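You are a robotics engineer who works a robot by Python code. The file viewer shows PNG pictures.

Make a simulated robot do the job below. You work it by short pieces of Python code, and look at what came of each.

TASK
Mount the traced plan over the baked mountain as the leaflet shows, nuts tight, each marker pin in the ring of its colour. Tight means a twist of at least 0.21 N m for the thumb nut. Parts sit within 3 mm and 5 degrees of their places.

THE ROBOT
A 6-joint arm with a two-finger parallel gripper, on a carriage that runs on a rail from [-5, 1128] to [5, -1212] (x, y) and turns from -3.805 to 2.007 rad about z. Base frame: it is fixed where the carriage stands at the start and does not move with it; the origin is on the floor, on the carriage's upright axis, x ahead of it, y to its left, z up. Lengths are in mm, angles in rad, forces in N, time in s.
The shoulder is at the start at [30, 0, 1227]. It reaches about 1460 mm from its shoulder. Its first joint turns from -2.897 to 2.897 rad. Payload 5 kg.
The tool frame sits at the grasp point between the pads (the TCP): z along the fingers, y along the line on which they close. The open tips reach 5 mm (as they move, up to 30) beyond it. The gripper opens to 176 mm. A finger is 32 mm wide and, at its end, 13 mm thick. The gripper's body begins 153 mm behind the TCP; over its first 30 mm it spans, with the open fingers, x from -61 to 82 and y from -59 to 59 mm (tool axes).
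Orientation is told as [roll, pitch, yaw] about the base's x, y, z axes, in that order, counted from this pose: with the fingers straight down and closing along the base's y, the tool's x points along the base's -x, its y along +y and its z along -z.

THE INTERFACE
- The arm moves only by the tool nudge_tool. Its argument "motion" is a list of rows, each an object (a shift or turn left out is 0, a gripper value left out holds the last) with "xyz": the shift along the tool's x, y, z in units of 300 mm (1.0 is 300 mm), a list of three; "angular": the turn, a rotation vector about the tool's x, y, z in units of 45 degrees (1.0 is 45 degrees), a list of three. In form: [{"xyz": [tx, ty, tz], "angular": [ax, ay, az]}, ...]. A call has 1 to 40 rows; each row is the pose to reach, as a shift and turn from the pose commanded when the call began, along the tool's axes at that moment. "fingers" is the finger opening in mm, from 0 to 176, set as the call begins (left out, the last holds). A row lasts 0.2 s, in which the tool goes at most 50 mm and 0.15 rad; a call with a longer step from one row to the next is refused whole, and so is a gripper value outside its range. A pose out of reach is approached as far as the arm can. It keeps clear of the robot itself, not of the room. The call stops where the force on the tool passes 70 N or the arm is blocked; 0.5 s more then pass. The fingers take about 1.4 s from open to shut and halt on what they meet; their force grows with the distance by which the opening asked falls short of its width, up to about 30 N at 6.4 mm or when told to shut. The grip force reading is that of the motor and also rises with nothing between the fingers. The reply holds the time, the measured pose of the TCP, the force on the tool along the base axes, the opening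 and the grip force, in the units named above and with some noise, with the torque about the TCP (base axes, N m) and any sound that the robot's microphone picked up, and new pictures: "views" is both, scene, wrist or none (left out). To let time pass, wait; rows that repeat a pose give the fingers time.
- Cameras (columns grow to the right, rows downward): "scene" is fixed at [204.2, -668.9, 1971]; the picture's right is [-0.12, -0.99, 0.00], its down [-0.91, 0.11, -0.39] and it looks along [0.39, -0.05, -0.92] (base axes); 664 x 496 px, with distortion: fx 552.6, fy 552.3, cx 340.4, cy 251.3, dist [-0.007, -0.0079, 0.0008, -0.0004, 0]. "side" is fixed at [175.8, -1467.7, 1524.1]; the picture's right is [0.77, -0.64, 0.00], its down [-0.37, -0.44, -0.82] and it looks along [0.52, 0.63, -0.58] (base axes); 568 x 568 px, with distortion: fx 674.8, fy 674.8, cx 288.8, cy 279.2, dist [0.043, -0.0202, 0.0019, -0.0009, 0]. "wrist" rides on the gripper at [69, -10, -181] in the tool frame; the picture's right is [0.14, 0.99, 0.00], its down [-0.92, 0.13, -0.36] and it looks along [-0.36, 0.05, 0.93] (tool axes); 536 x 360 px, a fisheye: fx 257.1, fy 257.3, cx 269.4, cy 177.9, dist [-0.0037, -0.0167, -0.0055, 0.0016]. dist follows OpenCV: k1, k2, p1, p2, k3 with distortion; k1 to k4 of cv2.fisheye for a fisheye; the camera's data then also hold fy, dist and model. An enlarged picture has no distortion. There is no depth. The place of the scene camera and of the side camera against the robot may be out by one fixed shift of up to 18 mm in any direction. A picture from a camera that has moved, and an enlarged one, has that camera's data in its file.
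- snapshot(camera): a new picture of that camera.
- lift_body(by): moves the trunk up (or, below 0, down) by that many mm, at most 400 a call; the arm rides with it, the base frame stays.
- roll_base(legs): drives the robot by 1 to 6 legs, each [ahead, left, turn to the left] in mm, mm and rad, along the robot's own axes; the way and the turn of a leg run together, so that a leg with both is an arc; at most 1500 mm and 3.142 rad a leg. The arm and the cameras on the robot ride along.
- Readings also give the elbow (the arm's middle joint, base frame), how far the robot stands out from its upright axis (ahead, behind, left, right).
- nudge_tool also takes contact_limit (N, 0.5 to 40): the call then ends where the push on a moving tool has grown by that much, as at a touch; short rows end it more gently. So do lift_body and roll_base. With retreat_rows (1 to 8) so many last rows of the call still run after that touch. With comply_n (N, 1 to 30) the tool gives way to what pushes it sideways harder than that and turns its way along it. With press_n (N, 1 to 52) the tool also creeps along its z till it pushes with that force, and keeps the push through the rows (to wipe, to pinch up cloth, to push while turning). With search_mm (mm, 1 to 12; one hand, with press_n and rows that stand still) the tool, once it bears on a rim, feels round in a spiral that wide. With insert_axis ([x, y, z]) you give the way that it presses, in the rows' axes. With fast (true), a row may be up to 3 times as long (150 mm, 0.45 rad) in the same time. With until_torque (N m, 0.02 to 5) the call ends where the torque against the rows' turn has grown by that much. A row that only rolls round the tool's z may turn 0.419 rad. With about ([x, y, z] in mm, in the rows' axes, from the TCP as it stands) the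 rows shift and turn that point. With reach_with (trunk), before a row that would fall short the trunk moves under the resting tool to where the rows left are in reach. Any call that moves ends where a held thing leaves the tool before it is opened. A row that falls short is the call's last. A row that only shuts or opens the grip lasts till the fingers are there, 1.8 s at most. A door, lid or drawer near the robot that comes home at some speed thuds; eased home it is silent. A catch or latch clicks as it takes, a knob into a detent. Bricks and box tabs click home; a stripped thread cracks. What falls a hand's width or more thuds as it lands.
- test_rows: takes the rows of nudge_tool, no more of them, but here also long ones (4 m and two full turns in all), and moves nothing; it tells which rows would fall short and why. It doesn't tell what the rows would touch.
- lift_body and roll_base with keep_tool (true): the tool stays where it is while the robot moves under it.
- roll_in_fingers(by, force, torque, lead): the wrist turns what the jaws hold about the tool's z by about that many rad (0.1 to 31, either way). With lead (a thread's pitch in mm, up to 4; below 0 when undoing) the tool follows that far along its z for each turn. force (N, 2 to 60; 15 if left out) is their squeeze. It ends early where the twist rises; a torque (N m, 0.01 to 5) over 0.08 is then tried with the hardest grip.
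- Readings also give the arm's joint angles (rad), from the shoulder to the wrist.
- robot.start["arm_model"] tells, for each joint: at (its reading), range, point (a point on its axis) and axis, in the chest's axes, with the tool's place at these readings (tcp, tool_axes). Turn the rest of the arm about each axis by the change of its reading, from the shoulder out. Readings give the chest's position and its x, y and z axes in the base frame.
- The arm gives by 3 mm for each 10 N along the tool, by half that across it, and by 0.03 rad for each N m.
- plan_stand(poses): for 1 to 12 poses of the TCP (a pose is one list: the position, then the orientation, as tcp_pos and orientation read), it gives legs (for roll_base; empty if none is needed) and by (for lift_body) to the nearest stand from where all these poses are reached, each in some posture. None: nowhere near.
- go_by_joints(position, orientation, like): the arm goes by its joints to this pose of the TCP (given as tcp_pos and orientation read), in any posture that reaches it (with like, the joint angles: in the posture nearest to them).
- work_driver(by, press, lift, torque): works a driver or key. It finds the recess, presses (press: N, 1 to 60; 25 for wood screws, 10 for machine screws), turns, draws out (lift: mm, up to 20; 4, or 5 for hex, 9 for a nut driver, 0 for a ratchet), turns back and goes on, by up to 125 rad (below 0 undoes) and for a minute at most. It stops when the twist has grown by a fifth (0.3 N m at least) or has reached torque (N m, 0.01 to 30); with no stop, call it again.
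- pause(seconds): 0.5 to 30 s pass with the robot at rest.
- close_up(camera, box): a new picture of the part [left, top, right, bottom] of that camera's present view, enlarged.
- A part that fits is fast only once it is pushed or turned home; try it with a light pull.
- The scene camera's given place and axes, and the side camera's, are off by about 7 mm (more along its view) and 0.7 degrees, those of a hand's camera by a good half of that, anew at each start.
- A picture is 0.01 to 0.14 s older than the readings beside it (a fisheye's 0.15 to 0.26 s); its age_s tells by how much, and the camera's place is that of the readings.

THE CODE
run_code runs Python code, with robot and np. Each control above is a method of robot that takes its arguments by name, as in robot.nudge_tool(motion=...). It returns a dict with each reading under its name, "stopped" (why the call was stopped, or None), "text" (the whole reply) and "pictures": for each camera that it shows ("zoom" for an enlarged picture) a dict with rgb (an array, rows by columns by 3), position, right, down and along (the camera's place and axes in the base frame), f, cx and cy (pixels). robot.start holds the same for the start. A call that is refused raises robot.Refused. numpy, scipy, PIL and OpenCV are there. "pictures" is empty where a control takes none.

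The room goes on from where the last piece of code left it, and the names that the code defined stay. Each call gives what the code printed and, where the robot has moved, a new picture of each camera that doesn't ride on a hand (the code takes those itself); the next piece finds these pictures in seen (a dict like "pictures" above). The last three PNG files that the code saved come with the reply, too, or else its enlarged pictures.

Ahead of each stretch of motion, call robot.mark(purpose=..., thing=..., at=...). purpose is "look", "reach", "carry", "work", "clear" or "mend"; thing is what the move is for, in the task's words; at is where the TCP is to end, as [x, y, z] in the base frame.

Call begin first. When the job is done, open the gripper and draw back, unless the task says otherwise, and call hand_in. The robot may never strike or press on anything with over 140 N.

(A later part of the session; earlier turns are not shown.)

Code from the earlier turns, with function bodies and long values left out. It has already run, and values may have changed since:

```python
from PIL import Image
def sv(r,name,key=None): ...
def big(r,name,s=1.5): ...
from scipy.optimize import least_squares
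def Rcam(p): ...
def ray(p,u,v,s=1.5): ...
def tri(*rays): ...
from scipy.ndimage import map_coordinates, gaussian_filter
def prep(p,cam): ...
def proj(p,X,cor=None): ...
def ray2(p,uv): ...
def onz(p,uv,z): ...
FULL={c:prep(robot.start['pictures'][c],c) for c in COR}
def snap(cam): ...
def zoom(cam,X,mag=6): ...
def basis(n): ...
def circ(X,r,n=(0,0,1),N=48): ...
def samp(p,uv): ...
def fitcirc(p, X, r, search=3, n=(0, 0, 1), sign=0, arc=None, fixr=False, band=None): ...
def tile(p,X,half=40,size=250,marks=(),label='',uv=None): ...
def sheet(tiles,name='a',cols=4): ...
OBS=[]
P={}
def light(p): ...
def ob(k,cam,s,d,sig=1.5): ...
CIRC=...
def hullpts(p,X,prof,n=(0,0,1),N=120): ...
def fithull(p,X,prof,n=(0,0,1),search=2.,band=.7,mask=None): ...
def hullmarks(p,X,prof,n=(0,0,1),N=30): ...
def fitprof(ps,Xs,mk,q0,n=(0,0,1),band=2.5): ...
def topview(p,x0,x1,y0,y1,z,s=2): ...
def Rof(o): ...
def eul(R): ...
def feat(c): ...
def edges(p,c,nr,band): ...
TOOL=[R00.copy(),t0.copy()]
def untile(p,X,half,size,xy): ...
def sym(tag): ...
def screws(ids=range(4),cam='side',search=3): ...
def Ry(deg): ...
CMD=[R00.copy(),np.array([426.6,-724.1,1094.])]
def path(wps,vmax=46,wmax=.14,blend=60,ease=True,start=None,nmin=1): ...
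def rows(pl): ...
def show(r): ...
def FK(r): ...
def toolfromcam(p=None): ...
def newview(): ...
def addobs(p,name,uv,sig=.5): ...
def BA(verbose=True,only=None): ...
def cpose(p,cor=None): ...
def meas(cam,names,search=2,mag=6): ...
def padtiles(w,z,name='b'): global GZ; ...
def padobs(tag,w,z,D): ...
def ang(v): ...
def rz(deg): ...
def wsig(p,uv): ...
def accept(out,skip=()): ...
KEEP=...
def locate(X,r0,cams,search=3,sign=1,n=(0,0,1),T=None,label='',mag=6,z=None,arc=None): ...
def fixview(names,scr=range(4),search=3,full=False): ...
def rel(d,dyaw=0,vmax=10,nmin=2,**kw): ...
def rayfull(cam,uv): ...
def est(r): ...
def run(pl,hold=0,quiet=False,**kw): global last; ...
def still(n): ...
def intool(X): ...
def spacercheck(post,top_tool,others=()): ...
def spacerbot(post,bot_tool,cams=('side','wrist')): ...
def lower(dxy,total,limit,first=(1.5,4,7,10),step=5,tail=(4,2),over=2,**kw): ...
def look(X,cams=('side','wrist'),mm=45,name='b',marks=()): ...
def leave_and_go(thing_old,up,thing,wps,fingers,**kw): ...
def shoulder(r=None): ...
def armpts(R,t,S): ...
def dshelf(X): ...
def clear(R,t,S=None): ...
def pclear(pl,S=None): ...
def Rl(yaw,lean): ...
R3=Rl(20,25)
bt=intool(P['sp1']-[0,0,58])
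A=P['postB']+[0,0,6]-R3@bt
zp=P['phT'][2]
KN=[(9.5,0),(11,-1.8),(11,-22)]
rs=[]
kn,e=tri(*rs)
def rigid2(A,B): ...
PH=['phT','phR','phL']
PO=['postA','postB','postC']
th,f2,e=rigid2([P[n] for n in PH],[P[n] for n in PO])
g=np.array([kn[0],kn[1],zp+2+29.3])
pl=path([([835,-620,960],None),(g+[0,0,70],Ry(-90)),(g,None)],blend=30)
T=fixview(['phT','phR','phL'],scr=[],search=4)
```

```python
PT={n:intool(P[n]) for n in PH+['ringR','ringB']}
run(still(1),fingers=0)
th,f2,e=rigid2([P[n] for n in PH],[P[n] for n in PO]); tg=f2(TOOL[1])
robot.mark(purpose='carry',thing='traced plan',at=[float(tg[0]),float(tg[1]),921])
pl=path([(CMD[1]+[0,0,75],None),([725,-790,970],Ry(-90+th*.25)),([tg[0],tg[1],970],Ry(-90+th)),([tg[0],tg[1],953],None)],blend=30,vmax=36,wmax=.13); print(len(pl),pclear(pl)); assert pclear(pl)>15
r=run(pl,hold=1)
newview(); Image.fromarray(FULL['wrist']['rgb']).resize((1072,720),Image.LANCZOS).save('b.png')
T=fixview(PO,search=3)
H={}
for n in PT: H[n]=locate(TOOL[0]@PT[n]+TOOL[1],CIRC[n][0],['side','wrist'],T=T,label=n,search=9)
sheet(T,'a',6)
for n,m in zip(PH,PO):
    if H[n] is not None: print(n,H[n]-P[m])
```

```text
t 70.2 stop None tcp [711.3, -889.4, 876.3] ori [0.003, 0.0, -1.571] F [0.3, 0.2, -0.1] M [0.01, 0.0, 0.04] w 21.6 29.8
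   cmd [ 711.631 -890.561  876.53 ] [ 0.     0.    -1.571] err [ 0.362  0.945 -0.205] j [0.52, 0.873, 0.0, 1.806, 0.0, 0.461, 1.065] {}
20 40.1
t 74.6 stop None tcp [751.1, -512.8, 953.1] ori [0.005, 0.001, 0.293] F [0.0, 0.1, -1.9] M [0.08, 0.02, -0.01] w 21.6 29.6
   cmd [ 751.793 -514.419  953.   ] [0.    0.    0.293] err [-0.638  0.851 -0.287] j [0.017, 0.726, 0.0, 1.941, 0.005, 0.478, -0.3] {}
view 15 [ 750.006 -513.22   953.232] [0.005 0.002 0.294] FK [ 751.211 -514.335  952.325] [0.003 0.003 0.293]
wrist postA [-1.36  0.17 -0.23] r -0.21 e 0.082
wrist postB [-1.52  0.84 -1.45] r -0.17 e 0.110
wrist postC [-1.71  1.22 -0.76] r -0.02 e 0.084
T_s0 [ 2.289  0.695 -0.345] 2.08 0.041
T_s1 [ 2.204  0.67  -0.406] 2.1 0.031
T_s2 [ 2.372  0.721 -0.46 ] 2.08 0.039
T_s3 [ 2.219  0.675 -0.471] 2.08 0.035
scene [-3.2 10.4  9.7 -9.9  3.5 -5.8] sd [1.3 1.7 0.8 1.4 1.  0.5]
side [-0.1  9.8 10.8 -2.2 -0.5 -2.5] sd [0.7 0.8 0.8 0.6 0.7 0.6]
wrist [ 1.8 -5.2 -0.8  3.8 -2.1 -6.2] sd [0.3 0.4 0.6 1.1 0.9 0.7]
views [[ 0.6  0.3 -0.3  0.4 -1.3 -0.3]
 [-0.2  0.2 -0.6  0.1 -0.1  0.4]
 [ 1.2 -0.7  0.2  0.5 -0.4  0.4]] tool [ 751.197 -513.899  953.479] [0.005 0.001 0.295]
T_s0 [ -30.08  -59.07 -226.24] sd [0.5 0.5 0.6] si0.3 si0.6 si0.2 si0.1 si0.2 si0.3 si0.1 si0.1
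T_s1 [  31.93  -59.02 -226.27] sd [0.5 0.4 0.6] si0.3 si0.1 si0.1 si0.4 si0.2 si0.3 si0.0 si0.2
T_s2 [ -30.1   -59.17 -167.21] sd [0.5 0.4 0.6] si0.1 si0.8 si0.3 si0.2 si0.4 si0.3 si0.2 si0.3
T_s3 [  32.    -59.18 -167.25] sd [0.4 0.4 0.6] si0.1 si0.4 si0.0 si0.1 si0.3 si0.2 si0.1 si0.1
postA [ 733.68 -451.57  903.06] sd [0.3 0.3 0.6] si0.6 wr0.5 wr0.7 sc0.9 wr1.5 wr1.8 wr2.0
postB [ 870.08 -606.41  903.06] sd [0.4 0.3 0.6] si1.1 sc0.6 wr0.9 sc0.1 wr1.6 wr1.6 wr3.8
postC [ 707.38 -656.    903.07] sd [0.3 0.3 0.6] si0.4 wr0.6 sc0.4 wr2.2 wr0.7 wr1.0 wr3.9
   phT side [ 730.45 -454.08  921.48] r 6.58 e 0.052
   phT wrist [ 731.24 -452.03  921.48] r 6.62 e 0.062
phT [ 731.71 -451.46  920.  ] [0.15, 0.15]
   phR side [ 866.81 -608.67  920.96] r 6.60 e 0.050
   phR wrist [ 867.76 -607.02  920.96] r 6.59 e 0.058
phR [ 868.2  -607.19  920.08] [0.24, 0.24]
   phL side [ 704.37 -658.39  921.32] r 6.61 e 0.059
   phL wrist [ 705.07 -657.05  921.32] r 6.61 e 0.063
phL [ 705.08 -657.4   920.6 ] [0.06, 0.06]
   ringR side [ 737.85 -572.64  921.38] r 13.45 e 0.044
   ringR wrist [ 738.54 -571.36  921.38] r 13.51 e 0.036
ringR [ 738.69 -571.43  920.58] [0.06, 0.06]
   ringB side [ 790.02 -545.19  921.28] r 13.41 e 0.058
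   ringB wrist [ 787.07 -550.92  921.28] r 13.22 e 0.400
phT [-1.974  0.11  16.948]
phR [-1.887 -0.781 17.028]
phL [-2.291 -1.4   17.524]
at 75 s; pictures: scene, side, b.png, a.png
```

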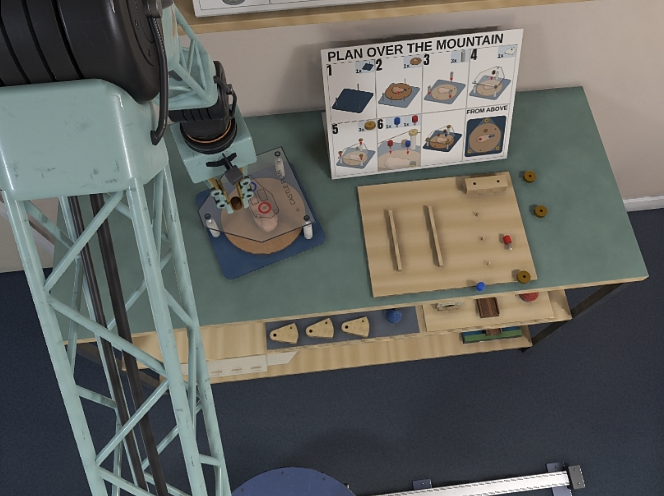

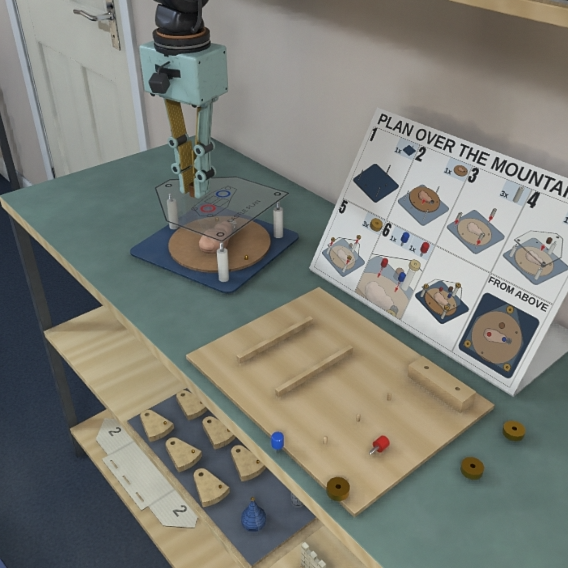

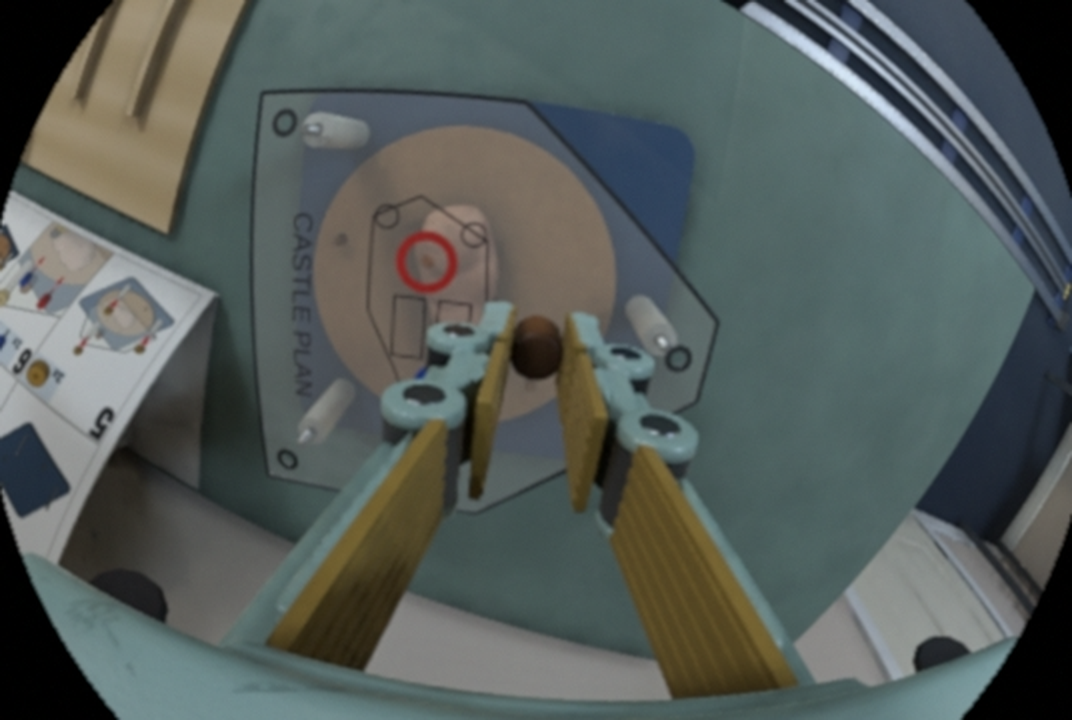

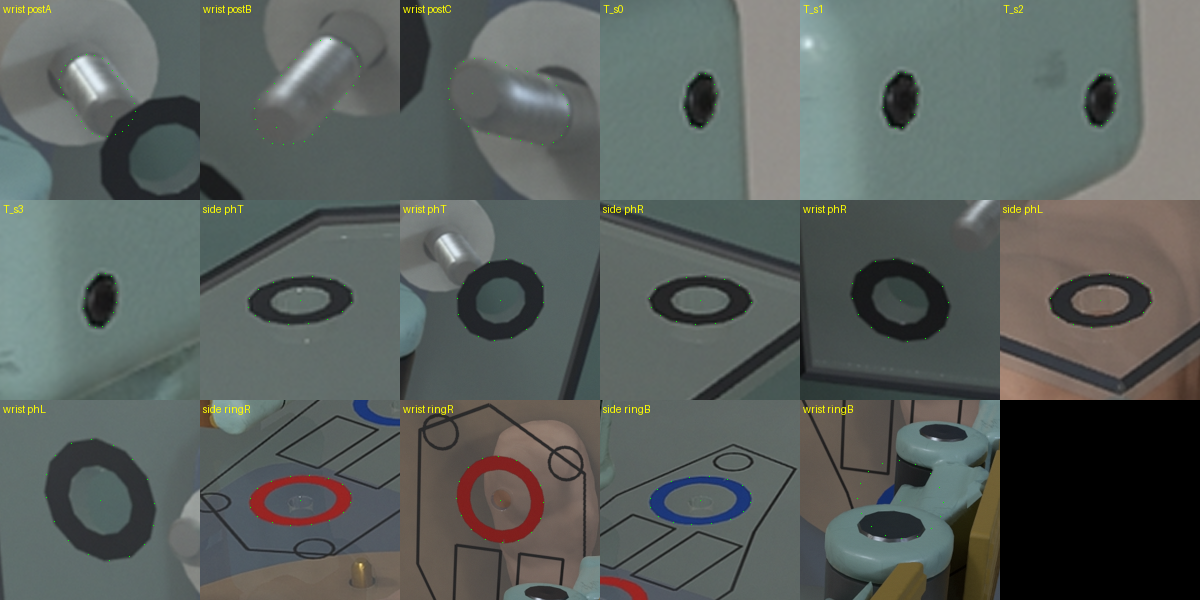

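```python
def planholes(search=3):
    T=[]
    for n in PH: H[n]=locate(TOOL[0]@PT[n]+TOOL[1],CIRC[n][0],['side','scene','wrist'],T=T,label=n,search=search)
    for n,m in zip(PH,PO): print(n,H[n]-P[m])
    th,f2,e=rigid2([H[n] for n in PH],[P[n] for n in PO]); d=f2(TOOL[1])-TOOL[1][:2]; print('turn',th,'shift',d); sheet(T,'a',6)
    for n in PH: PT[n]=intool(H[n])
    return th,d
th,d=planholes()
rel([d[0],d[1],-10],th,hold=1); newview(); T=fixview(['postB','postC'],search=2); th,d=planholes()
```

```text
phT side [ 730.45 -454.08  921.48] r 6.58 e 0.045
   phT scene [ 731.14 -452.25  921.48] r 6.62 e 0.045
   phT wrist [ 731.24 -452.04  921.48] r 6.61 e 0.061
phT [ 731.62 -451.83  920.31] [0.13, 0.22, 0.31]
   phR side [ 866.81 -608.67  920.96] r 6.60 e 0.049
   phR scene [ 867.48 -607.24  920.96] r 6.60 e 0.047
   phR wrist [ 867.76 -607.02  920.96] r 6.59 e 0.053
phR [ 868.14 -607.19  920.08] [0.2, 0.08, 0.29]
   phL side [ 704.36 -658.39  921.32] r 6.61 e 0.056
   phL scene [ 704.98 -656.95  921.32] r 6.62 e 0.060
   phL wrist [ 705.06 -657.05  921.32] r 6.61 e 0.063
phL [ 705.18 -657.19  920.63] [0.17, 0.27, 0.2]
phT [-2.063 -0.253 17.259]
phR [-1.939 -0.78  17.022]
phL [-2.2   -1.188 17.561]
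turn 0.001267418359889563 shift [2.066 0.74 ]
t 75.5 stop None tcp [753.8, -512.4, 943.0] ori [0.003, 0.0, 0.293] F [-0.1, -0.5, -2.6] M [0.11, -0.01, -0.02] w 21.6 29.8
   cmd [ 753.859 -513.679  943.   ] [0.    0.    0.293] err [0.166 0.51  0.157] j [0.016, 0.74, 0.0, 1.937, 0.003, 0.466, -0.297] {}
view 16 [ 752.888 -512.761  944.056] [0.002 0.001 0.293] FK [ 754.25  -513.938  943.314] [0.002 0.001 0.293]
wrist postB [-0.46 -0.08 -0.36] r -0.19 e 0.123
wrist postC [-0.66  0.4  -0.27] r -0.20 e 0.123
T_s0 [1.563 0.471 0.283] 2.08 0.041
T_s1 [1.542 0.465 0.172] 2.1 0.037
T_s2 [1.569 0.473 0.307] 2.07 0.029
T_s3 [1.594 0.481 0.168] 2.08 0.041
scene [ -3.3  10.3   9.7 -10.    3.6  -5.9] sd [1.3 1.7 0.8 1.4 1.  0.5]
side [ 0.   9.7 10.8 -2.3 -0.6 -2.5] sd [0.7 0.8 0.8 0.6 0.7 0.6]
wrist [ 1.8 -5.1 -0.8  4.  -2.  -6.3] sd [0.3 0.4 0.6 1.1 0.9 0.7]
views [[-0.2  0.2 -0.6  0.1 -0.   0.4]
 [ 1.1 -0.7  0.2  0.4 -0.6  0.4]
 [ 0.6 -0.2  0.5  0.4  1.2  0.5]] tool [ 753.521 -512.94   944.551] [0.003 0.002 0.294]
T_s0 [ -30.17  -59.11 -226.29] sd [0.5 0.5 0.6] si0.6 si0.3 si0.1 si0.1 si0.3 si0.2 si0.2 si0.3
T_s1 [  31.83  -59.06 -226.31] sd [0.5 0.4 0.6] si0.2 si0.1 si0.4 si0.1 si0.3 si0.1 si0.2 si0.3
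T_s2 [ -30.18  -59.2  -167.27] sd [0.5 0.4 0.6] si0.7 si0.3 si0.2 si0.4 si0.3 si0.2 si0.3 si0.6
T_s3 [  31.9   -59.21 -167.3 ] sd [0.4 0.4 0.6] si0.4 si0.1 si0.1 si0.4 si0.2 si0.1 si0.1 si0.4
postB [ 870.03 -606.42  903.06] sd [0.3 0.3 0.6] si1.1 sc0.7 wr1.0 sc0.1 wr1.5 wr1.5 wr4.1 wr1.1
postC [ 707.33 -655.97  903.07] sd [0.3 0.2 0.6] si0.4 wr0.6 sc0.4 wr2.2 wr0.8 wr1.0 wr3.9 wr0.6
   phT side [ 734.51 -450.97  911.26] r 6.59 e 0.049
   phT scene [ 734.69 -451.07  911.26] r 6.64 e 0.052
   phT wrist [ 733.83 -450.71  911.26] r 6.65 e 0.063
phT [ 734.2  -451.08  911.55] [0.27, 0.31, 0.5]
   phR side [ 871.05 -605.91  911.33] r 6.61 e 0.074
   phR scene [ 870.97 -606.31  911.33] r 6.61 e 0.060
   phR wrist [ 870.73 -606.54  911.33] r 6.60 e 0.060
phR [ 870.62 -606.4   911.66] [0.03, 0.13, 0.15]
   phL side [ 707.7  -656.55  912.03] r 6.59 e 0.054
   phL scene [ 708.07 -655.96  912.03] r 6.63 e 0.045
   phL wrist [ 707.37 -656.45  912.03] r 6.65 e 0.060
phL [ 707.7  -656.27  912.1 ] [0.25, 0.42, 0.37]
phT [0.603 0.492 8.497]
phR [0.598 0.016 8.599]
phL [ 0.367 -0.298  9.035]
turn 0.026732885469821853 shift [-0.55  -0.078]
at 76 s; pictures: scene, side, a.png
```

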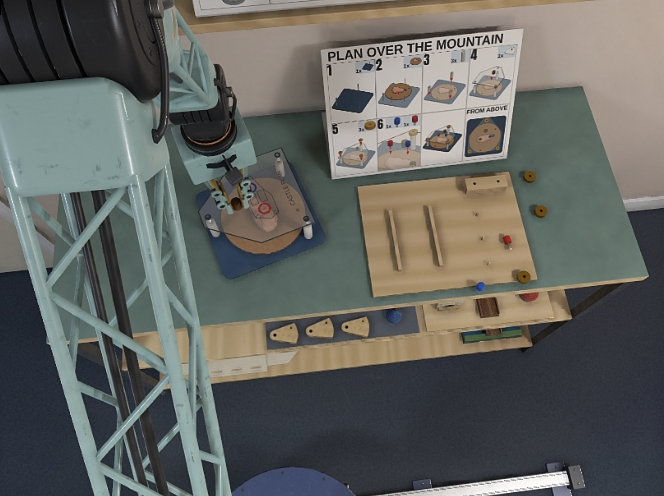

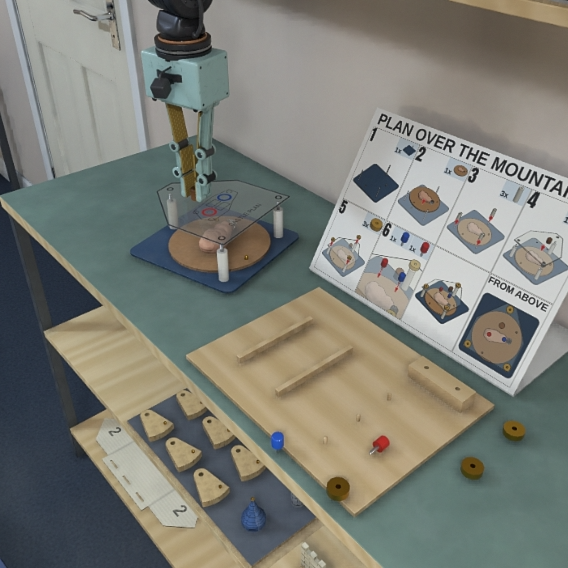

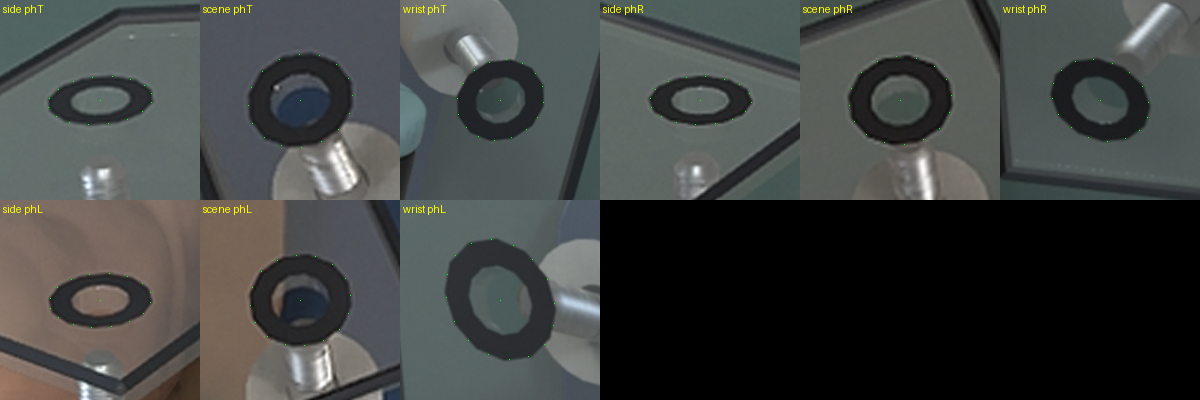

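```python
r=lower([-.4,0],21.5,7,first=(2,4.5,7,10),step=4,over=1.5)
newview(); T=[]
for n,m in zip(PH,PO): H[n]=locate(P[m]-[0,0,12.5],6.62,['side','scene','wrist'],T=T,label=n,search=3)
sheet(T,'a',5); look([770,-560,885],('side','scene'),mm=130)
```

```text
stopped in row 9: the force on the tool changed by as much as was asked; the commanded pose now lies on the row's line, as far along as the tool got
t 78.0 stop stopped in row 9: the force on the tool changed by as much as was asked; the commanded pose now lies on the row's line, as far along as the tool got tcp [753.4, -513.7, 923.0] ori [0.003, 0.001, 0.293] F [0.0, 0.9, -0.4] M [0.09, -0.03, 0.03] w 21.6 29.0
   cmd [ 753.459 -513.679  922.797] [0.    0.    0.293] err [0.503 0.498 0.   ] j [0.014, 0.768, 0.0, 1.939, 0.002, 0.436, -0.293] {}
view 17 [ 753.564 -512.544  923.72 ] [0.002 0.    0.293] FK [ 754.524 -512.662  922.594] [0.001 0.001 0.292]
   phT side [ 734.39 -450.97  890.56] r 6.61 e 0.054
   phT scene [ 734.54 -450.99  890.56] r 6.62 e 0.055
   phT wrist [ 733.96 -450.32  890.56] r 6.64 e 0.056
phT [ 734.24 -450.81  890.71] [0.26, 0.3, 0.52]
   phR side [ 871.28 -605.32  890.56] r 6.61 e 0.043
   phR scene [ 871.01 -606.2   890.56] r 6.62 e 0.049
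   phR wrist [ 871.08 -606.35  890.56] r 6.62 e 0.057
phR [ 870.59 -606.2   891.18] [0.02, 0.05, 0.04]
   phL side [ 708.29 -655.4   890.57] r 6.63 e 0.053
   phL scene [ 708.3  -655.87  890.57] r 6.62 e 0.049
   phL wrist [ 707.44 -656.27  890.57] r 6.65 e 0.057
phL [ 707.72 -655.98  891.18] [0.18, 0.28, 0.34]
at 78 s; pictures: scene, side, a.png, b.png
```

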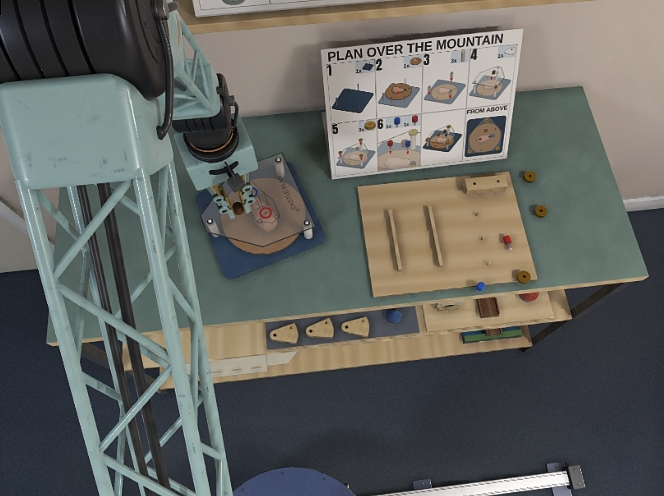

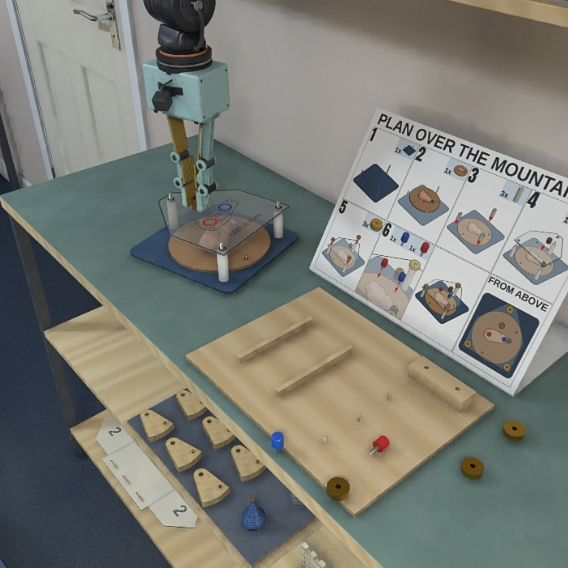

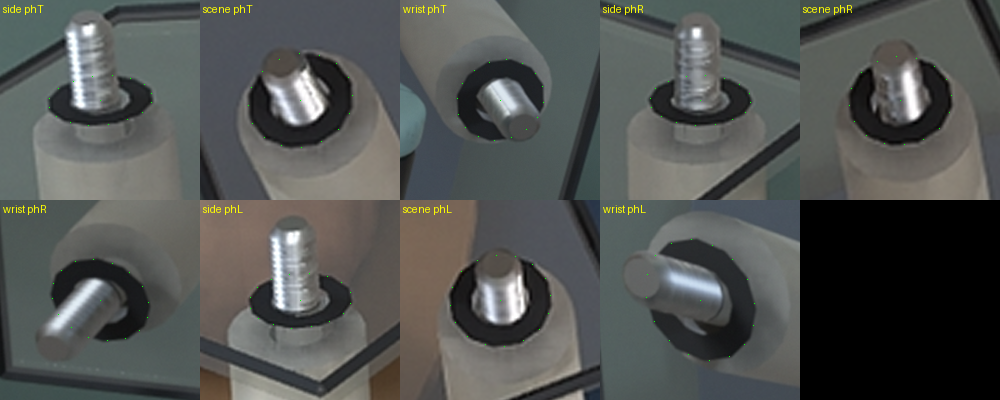

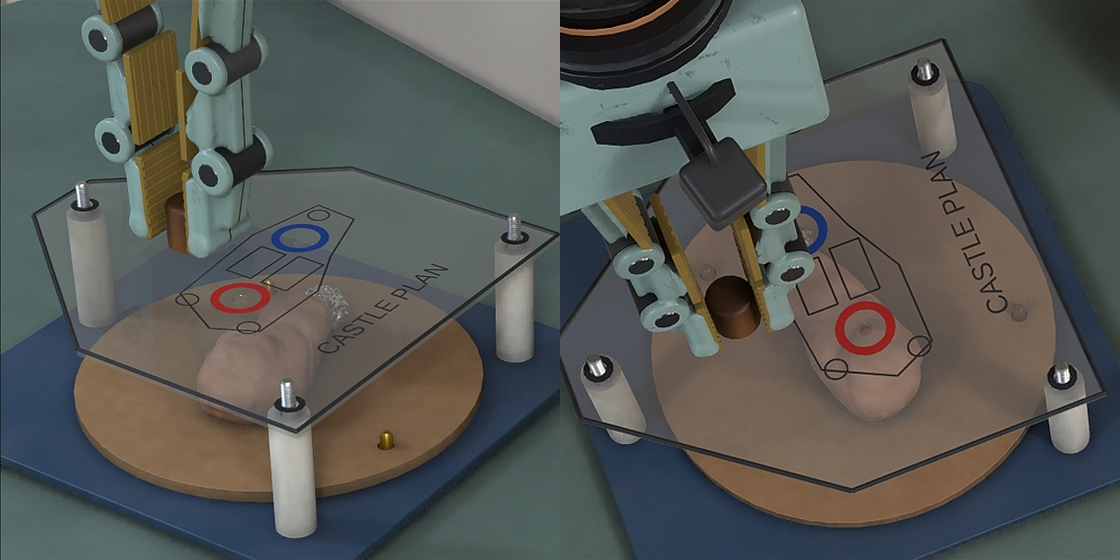

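```python
def facets(p,X,r=14.7):
    t=np.radians(np.arange(0,360,2.)); rr=np.linspace(r-1.5,r+1.5,61); D=np.stack([np.cos(t),np.sin(t),0*t],1)
    E=np.linalg.norm(feat(samp(p,proj(p,X+D[:,None]*(rr+.2)[None,:,None])))-feat(samp(p,proj(p,X+D[:,None]*(rr-.2)[None,:,None]))),axis=-1)
    re=rr[E.argmax(1)]; best=[]
    for a in np.arange(0,30,.5):
        m=1/np.cos(np.radians((np.degrees(t)-a+15)%30-15)); A=np.stack([m,np.cos(t),np.sin(t)],1)
        s=least_squares(lambda q:A@q-re,[r,0,0],loss='cauchy',f_scale=.08); best.append((s.cost,a,s.x))
    return min(best,key=lambda b:b[0])
FL={}
for n in['n1','n2','n3']:
    p=zoom('side',P[n]); f=facets(p,P[n]); FL[n]=f[1]; print(n,P[n],f,facets(zoom('scene',P[n]),P[n]))
    print(fitprof([p],[P[n]],lambda q:[(q[0],0),(q[0],-q[1])],np.array([14.7,13.]),band=5))
look(P['n2'],('side','scene'),mm=25,marks=[circ(P['n2'],14.7),circ(P['n2']-[0,0,13],14.7)])
```

```text
n1 [  798.779 -1184.977   835.171] (np.float64(0.4780810064922812), np.float64(4.5), array([13.52 , -0.088, -0.013])) (np.float64(0.7654049793654082), np.float64(5.0), array([13.737, -0.395,  0.487]))
[13.52   9.27   0.114 -0.319]
n2 [  707.18  -1188.128   835.165] (np.float64(0.43606885283296), np.float64(25.5), array([13.499, -0.12 , -0.06 ])) (np.float64(0.6958139983171061), np.float64(25.5), array([13.714, -0.261,  0.493]))
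[13.495  9.284  0.003 -0.343]
n3 [  553.28  -1108.531   842.774] (np.float64(0.3227925325029159), np.float64(10.5), array([13.46 , -0.049, -0.047])) (np.float64(0.8953267498424187), np.float64(10.0), array([13.698, -0.296,  0.389]))
[13.484  9.33   0.033 -0.414]
at 78 s; pictures: b.png
```

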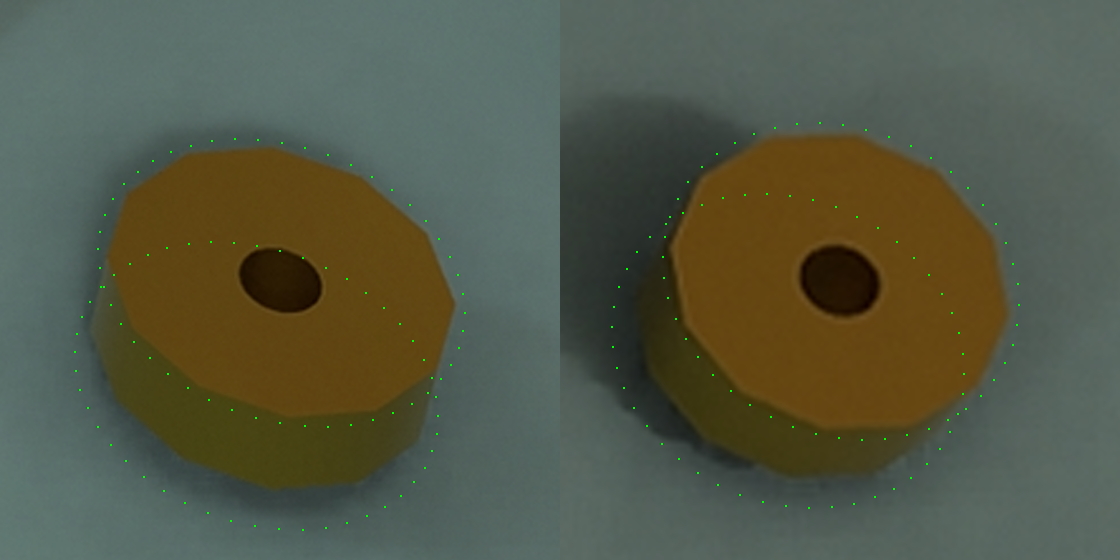

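```python
s=P['n2']; g=np.array([s[0],s[1],s[2]-9.5+29.3-.6])
robot.mark(purpose='clear',thing='traced plan',at=[753,-514,923])
run(still(1),fingers=46)
pl=path([([750,-514,985],None),(g+[0,0,90],Ry(FL['n2'])),(g,None)],blend=30); print(len(pl),pclear(pl)); assert pclear(pl)>15
robot.mark(purpose='reach',thing='thumb nut',at=[float(v) for v in g])
r=run(pl,hold=1)
newview(); T=fixview(['n2','n1','h2'],scr=[],search=4); sheet(T,'a'); print(intool(P['n2']))
look(P['n2'],mm=40,marks=[[TOOL[1]+TOOL[0]@np.array([sx*16,sy*23.5,29.3]) for sx in(-1,1) for sy in(-1,1)]])
```

```text
t 78.7 stop None tcp [753.4, -513.7, 923.0] ori [0.003, 0.001, 0.293] F [0.3, 0.0, -1.1] M [-0.01, 0.02, -0.03] w 45.7 0.1
   cmd [ 753.459 -513.679  922.797] [0.    0.    0.293] err [0.503 0.498 0.   ] j [0.014, 0.768, 0.0, 1.939, 0.002, 0.436, -0.295] {}
21 39.5
t 83.3 stop None tcp [705.2, -1187.4, 856.2] ori [0.001, 0.007, 0.441] F [-0.1, 0.2, -0.7] M [0.03, 0.0, -0.02] w 45.7 0.1
   cmd [  707.18  -1188.128   854.365] [0.    0.    0.445] err [-1.028  0.212  1.65 ] j [0.798, 1.079, 0.0, 1.29, -0.009, 0.773, -1.218] {}
view 18 [  707.559 -1187.755   856.228] [-0.001  0.005  0.442] FK [  707.105 -1188.432   855.83 ] [-0.002  0.006  0.441]
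wrist n2 [ 0.36 -0.5   0.  ] r 3.24 e 0.012
wrist n1 [-1.27 -0.54  0.  ] r 3.22 e 0.013
wrist h2 [-1.6  -2.37  0.  ] r 3.24 e 0.045
scene [-2.1 10.4  9.8 -9.9  2.6 -6. ] sd [1.3 1.7 0.8 1.4 1.  0.5]
side [ 0.8 10.4 10.8 -1.8 -1.2 -2.3] sd [0.7 0.8 0.7 0.6 0.6 0.6]
wrist [ 1.6 -5.4 -0.8  2.9 -1.3 -6.4] sd [0.3 0.3 0.6 1.1 0.9 0.7]
views [[ 0.7 -0.2  0.5  0.4  1.3  0.6]
 [ 0.  -0.  -0.  -0.  -0.   0. ]
 [-0.5  0.   1.9  1.  -1.1 -0.3]] tool [  707.015 -1187.727   858.138] [-0.     0.004  0.442]
T_s0 [ -30.01  -59.37 -226.26] sd [0.5 0.5 0.6] si0.6 si0.3 si0.1 si0.1 si0.4 si0.2 si0.2 si0.3
T_s1 [  31.99  -59.34 -226.26] sd [0.5 0.4 0.6] si0.2 si0.1 si0.4 si0.1 si0.3 si0.1 si0.2 si0.3
T_s2 [ -30.06  -59.41 -167.22] sd [0.5 0.4 0.6] si0.7 si0.4 si0.2 si0.4 si0.3 si0.2 si0.3 si0.6
T_s3 [  32.02  -59.44 -167.23] sd [0.4 0.4 0.6] si0.4 si0.1 si0.1 si0.4 si0.2 si0.2 si0.1 si0.4
h2 [  784.51 -1100.61   851.08] sd [0.3 0.3 0.7] si0.5 sc0.4 wr0.3 wr0.2 wr2.1
n1 [  799.17 -1184.94   834.36] sd [0.4 0.3 0.7] si0.2 sc0.2 wr0.5
n2 [  707.67 -1188.13   834.35] sd [0.3 0.3 0.7] si0.3 sc0.4 wr0.7 wr1.0
[-0.513 -0.638 23.785]
at 83 s; pictures: scene, side, a.png, b.png
```

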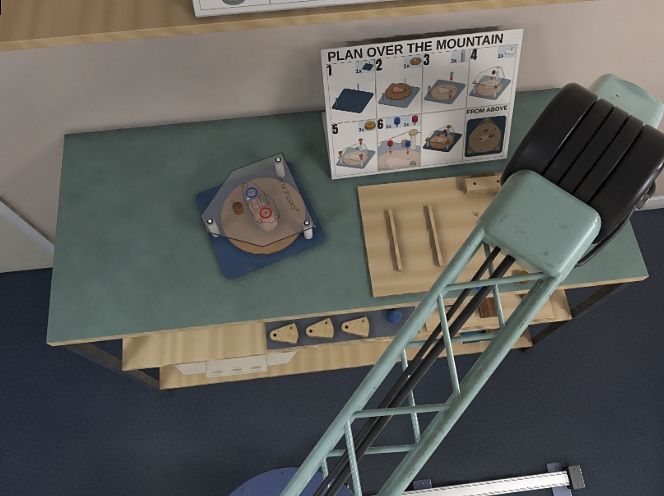

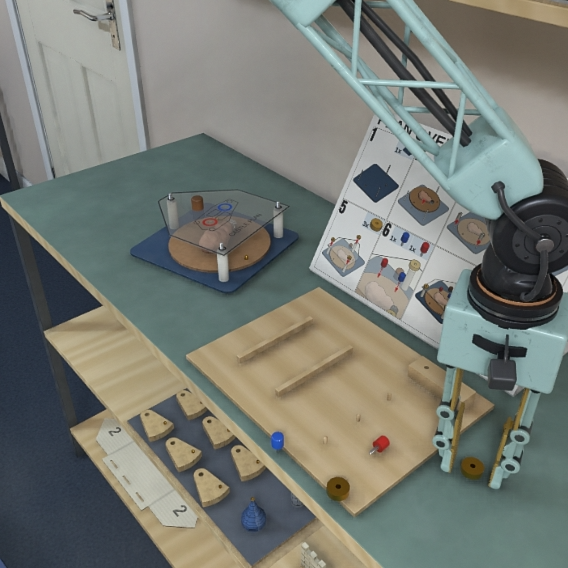

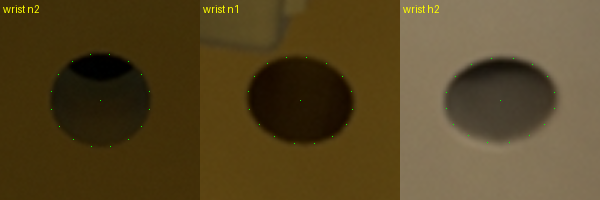

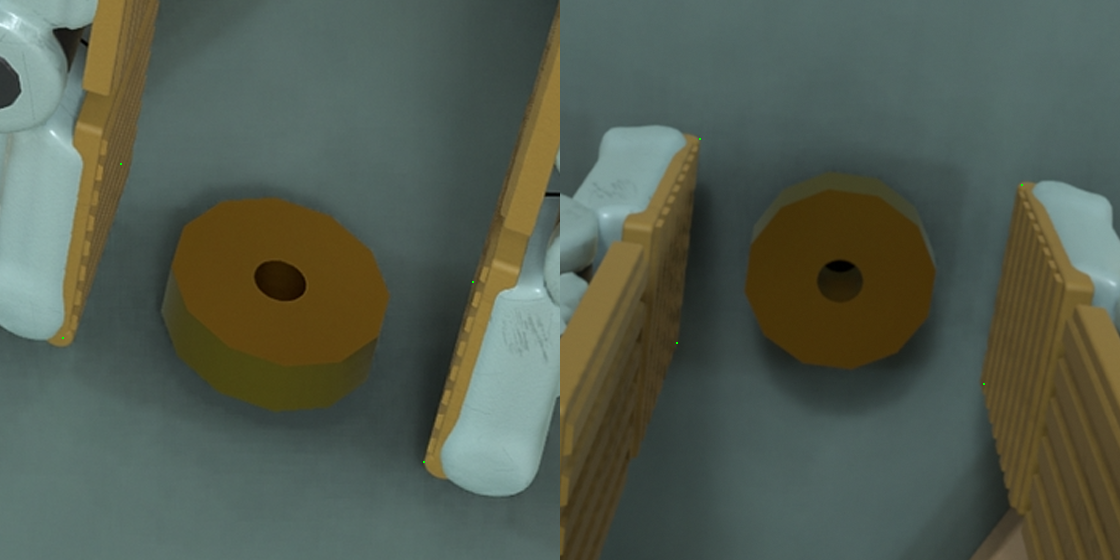

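```python
rel(CMD[0]@[-.4,-.5,0]+[0,0,-4],nmin=1)
run(still(1),fingers=0)
newview(); T=fixview(['n1','h2'],scr=[],search=4)
x=locate(P['n2'],3.3,['side','wrist'],T=T,label='nut',search=3); NT=intool(x); print(NT)
A=P['postC']+[0,0,12.6+6]-CMD[0]@NT
robot.mark(purpose='carry',thing='thumb nut',at=[float(A[0]),float(A[1]),float(A[2]-8)])
pl=path([(CMD[1]+[0,0,100],None),(A+[0,0,20],None),(A,None)],blend=40); print(pclear(pl))
r=run(pl,hold=1)
newview(); T=fixview(['postA','postB'],search=3)
x=locate(TOOL[0]@NT+TOOL[1],3.3,['side','wrist'],T=T,label='nut',search=3); print(x-P['postC'],intool(x)); sheet(T,'a',6)
look(P['postC']+[0,0,8],mm=35,marks=[P['postC'],x,circ(x-[0,0,9.5],13.7)])
```

```text
t 84.0 stop None tcp [707.0, -1188.3, 851.3] ori [-0.002, 0.006, 0.442] F [-0.3, -0.3, -0.5] M [0.01, -0.04, -0.03] w 45.7 0.0
   cmd [  707.757 -1188.407   850.365] [0.    0.    0.445] err [-0.885  0.179  0.952] j [0.798, 1.084, 0.0, 1.29, -0.009, 0.768, -1.218] {}
t 84.9 stop None tcp [706.9, -1188.2, 850.9] ori [-0.002, 0.006, 0.442] F [-0.2, -0.7, -0.3] M [0.0, -0.01, 0.01] w 28.0 29.1
   cmd [  707.757 -1188.407   850.365] [0.    0.    0.445] err [-0.804  0.152  1.278] j [0.798, 1.082, 0.0, 1.292, -0.009, 0.766, -1.218] {}
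view 19 [  706.367 -1187.332   852.099] [-0.003  0.004  0.442] FK [  707.006 -1188.311   852.386] [-0.004  0.005  0.441]
wrist n1 [-4.17 -2.76  0.  ] r 3.39 e 0.107
wrist h2 [-0.45  1.61  0.  ] r 3.30 e 0.042
scene [ -3.2  10.2   9.4 -10.1   3.5  -5.7] sd [1.3 1.7 0.8 1.4 1.  0.5]
side [ 0.1  9.8 10.3 -2.2 -0.7 -2.2] sd [0.7 0.8 0.7 0.6 0.6 0.6]
wrist [ 1.8 -5.1 -0.9  3.7 -2.  -6.2] sd [0.3 0.3 0.6 1.  0.9 0.7]
views [[ 0.   0.   0.   0.  -0.   0. ]
 [-1.  -0.2  2.2  1.2 -1.  -0.5]
 [ 1.5  0.4 -0.7 -1.2  0.1  0.9]] tool [  707.822 -1186.911   851.418] [-0.004  0.005  0.443]
T_s0 [ -30.09  -59.32 -226.5 ] sd [0.5 0.5 0.6] si0.6 si0.3 si0.1 si0.1 si0.3 si0.2 si0.2 si0.3
T_s1 [  31.93  -59.26 -226.52] sd [0.5 0.4 0.6] si0.2 si0.1 si0.4 si0.1 si0.3 si0.1 si0.2 si0.3
T_s2 [ -30.11  -59.4  -167.46] sd [0.5 0.4 0.6] si0.7 si0.4 si0.2 si0.4 si0.3 si0.2 si0.3 si0.6
T_s3 [  31.99  -59.39 -167.49] sd [0.4 0.4 0.6] si0.4 si0.1 si0.1 si0.4 si0.2 si0.1 si0.1 si0.4
h2 [  784.18 -1100.72   851.61] sd [0.3 0.3 0.7] si0.3 sc0.2 wr0.4 wr0.1 wr3.2 wr6.3
n1 [  798.72 -1185.32   834.8 ] sd [0.4 0.3 0.7] si0.8 sc0.3 wr1.2 wr18.0
   nut side [  707.52 -1188.8    834.8 ] r 3.31 e 0.013
   nut wrist [  708.49 -1186.9    834.8 ] r 3.29 e 0.013
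nut [  709.8  -1186.87   831.58] [0.66, 0.66]
[-1.894 -0.727 19.836]
70.7
t 88.7 stop None tcp [704.3, -656.7, 942.8] ori [-0.001, 0.006, 0.442] F [0.3, -0.2, 0.1] M [0.04, 0.04, -0.01] w 28.0 30.0
   cmd [ 705.319 -656.141  941.508] [0.    0.    0.445] err [ 0.217 -0.766  0.968] j [0.222, 0.716, 0.0, 2.012, -0.012, 0.417, -0.637] {}
view 20 [ 704.995 -657.938  942.88 ] [-0.001  0.006  0.44 ] FK [ 706.772 -657.114  942.152] [-0.002  0.006  0.44 ]
wrist postA [ 0.46 -1.07 -0.99] r 0.16 e 0.080
wrist postB [-0.06 -2.43 -1.03] r 0.05 e 0.162
T_s0 [-0.067 -0.031  0.478] 2.07 0.038
T_s1 [0.121 0.058 0.419] 2.09 0.038
T_s2 [-0.084 -0.039  0.566] 2.06 0.043
T_s3 [0.196 0.093 0.418] 2.07 0.036
scene [ -3.   10.3   9.4 -10.1   3.4  -5.7] sd [1.3 1.7 0.8 1.4 1.  0.5]
side [ 0.1  9.9 10.3 -2.2 -0.6 -2.2] sd [0.7 0.8 0.7 0.6 0.6 0.6]
wrist [ 1.7 -5.2 -0.9  3.5 -1.7 -6.2] sd [0.3 0.3 0.6 1.  0.9 0.7]
views [[-0.9 -0.2  2.1  1.2 -0.9 -0.5]
 [ 1.4  0.4 -0.7 -1.3  0.1  0.8]
 [ 0.   0.3  0.4  0.8  0.2  0.8]] tool [ 705.019 -657.655  943.314] [-0.001  0.006  0.441]
T_s0 [ -30.05  -59.37 -226.49] sd [0.5 0.4 0.6] si0.3 si0.1 si0.2 si0.3 si0.2 si0.2 si0.3 si0.2
T_s1 [  31.97  -59.32 -226.51] sd [0.5 0.4 0.6] si0.1 si0.4 si0.1 si0.3 si0.1 si0.1 si0.3 si0.0
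T_s2 [ -30.07  -59.45 -167.46] sd [0.5 0.4 0.6] si0.4 si0.2 si0.5 si0.3 si0.2 si0.3 si0.6 si0.1
T_s3 [  32.03  -59.47 -167.5 ] sd [0.4 0.4 0.6] si0.1 si0.2 si0.4 si0.2 si0.2 si0.1 si0.4 si0.3
postA [ 733.71 -451.58  902.97] sd [0.3 0.3 0.6] si0.8 wr0.7 wr0.8 sc1.1 wr1.3 wr1.5 wr1.7 wr3.4
postB [ 870.15 -606.46  902.97] sd [0.3 0.3 0.6] si1.1 sc0.7 wr1.0 sc0.1 wr1.6 wr1.4 wr3.9 wr1.1
   nut side [ 707.52 -655.86  923.47] r 3.29 e 0.031
   nut wrist [ 707.25 -656.6   923.47] r 3.18 e 0.191
[ 0.153  0.15  20.481] [-3.144  0.565 19.828]
at 89 s; pictures: scene, side, a.png, b.png
```

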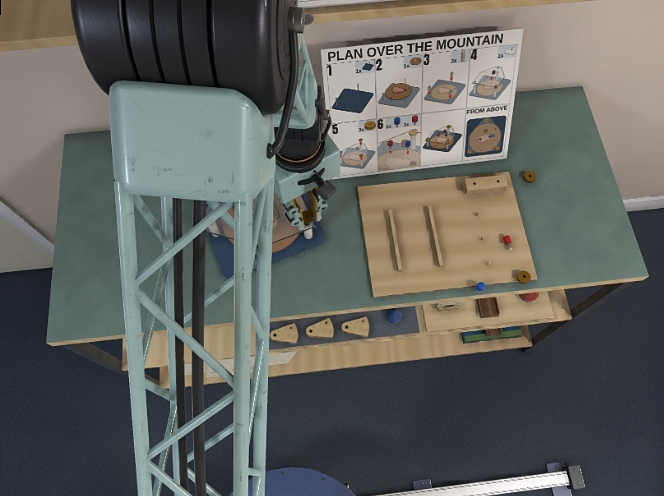

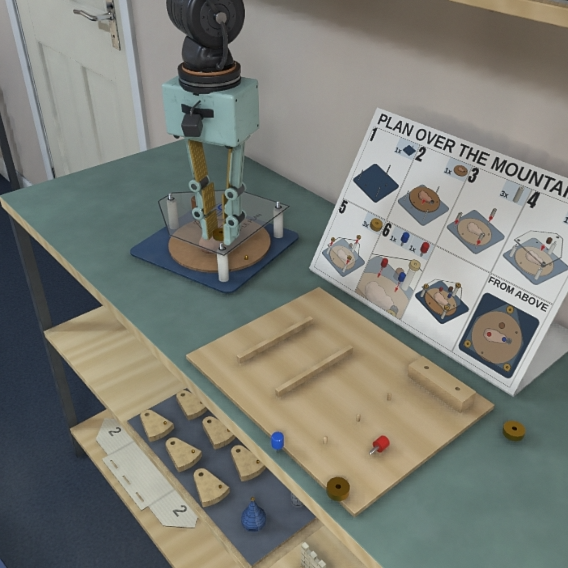

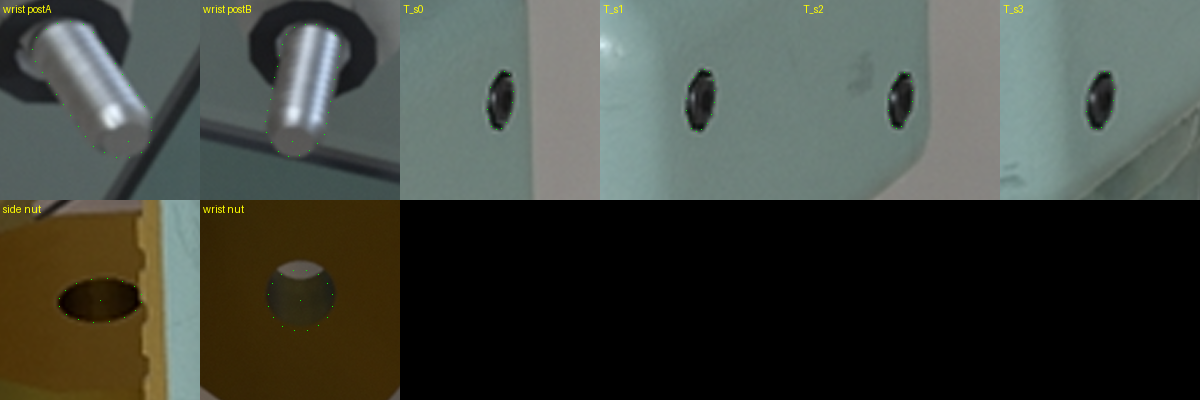

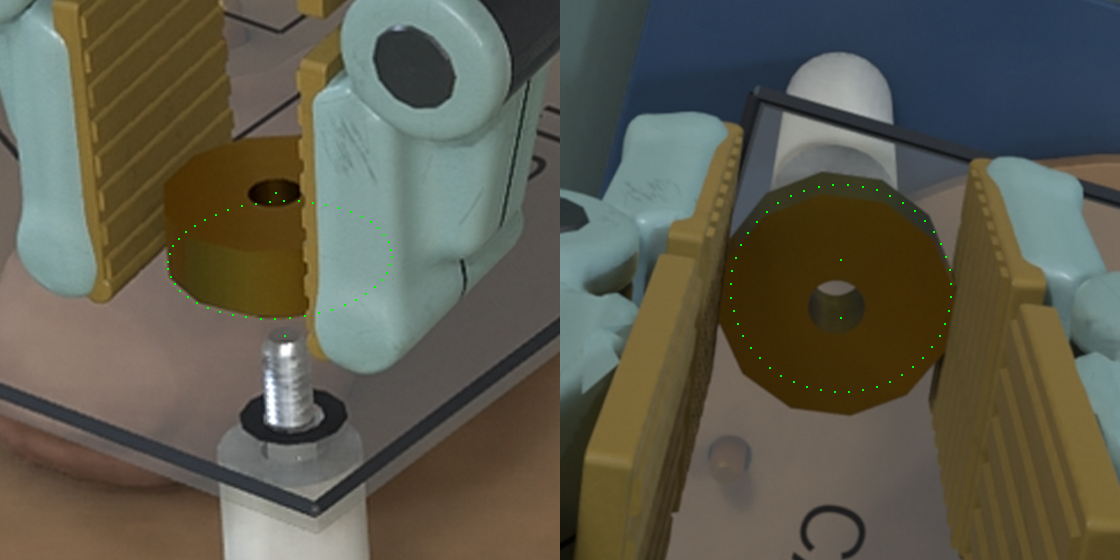

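```python
OBS[:]=[o for o in OBS if not(o[0]['view']==19)]; BA(False)
def chroma(p):
    q=dict(p); c=gaussian_filter(p['rgb'].astype(np.float32),(.8,.8,0)); q['sm']=feat(c)*50; return q
def nutloc(X,cams=('side','wrist'),T=None,search=2.5):
    rs=[]
    for c in cams:
        p=zoom(c,X); best=None
        c_=gaussian_filter(p['rgb'].astype(np.float32),(.8,.8,0)); q=dict(p); q['sm']=np.repeat((c_[...,:1]-c_[...,2:]),3,-1)
        Y,r,e=fitcirc(q,X,3.28,search,sign=1,band=.6); print('  ',c,Y,round(r,2),round(e,3)); rs.append(ray2(p,proj(p,Y)))
        if T is not None: T.append(tile(p,Y,8*p['f']/np.linalg.norm(Y-p['t0']),300,[circ(Y,r,N=24)]))
    Y,e=tri(*rs); print('nut',Y,e,'in tool',intool(Y)); return Y
T=[]; x=nutloc(x,T=T); print(x-P['postC']); sheet(T,'a')
look(P['postC']+[0,0,8],mm=35,marks=[P['postC'],x,circ(x-[0,0,9.5],13.7),circ(x-[0,0,12.5],3.3,N=16),circ(P['postC']-[0,0,16],9)])
```

```text
side [ 707.377 -656.031  923.468] 3.28 0.032
   wrist [ 706.558 -657.105  923.468] 3.39 0.014
nut [ 706.368 -657.349  924.436] [0.13, 0.13] in tool [-1.454 -0.236 18.84 ]
[-1.039 -1.39  21.642]
at 89 s; pictures: a.png, b.png
```

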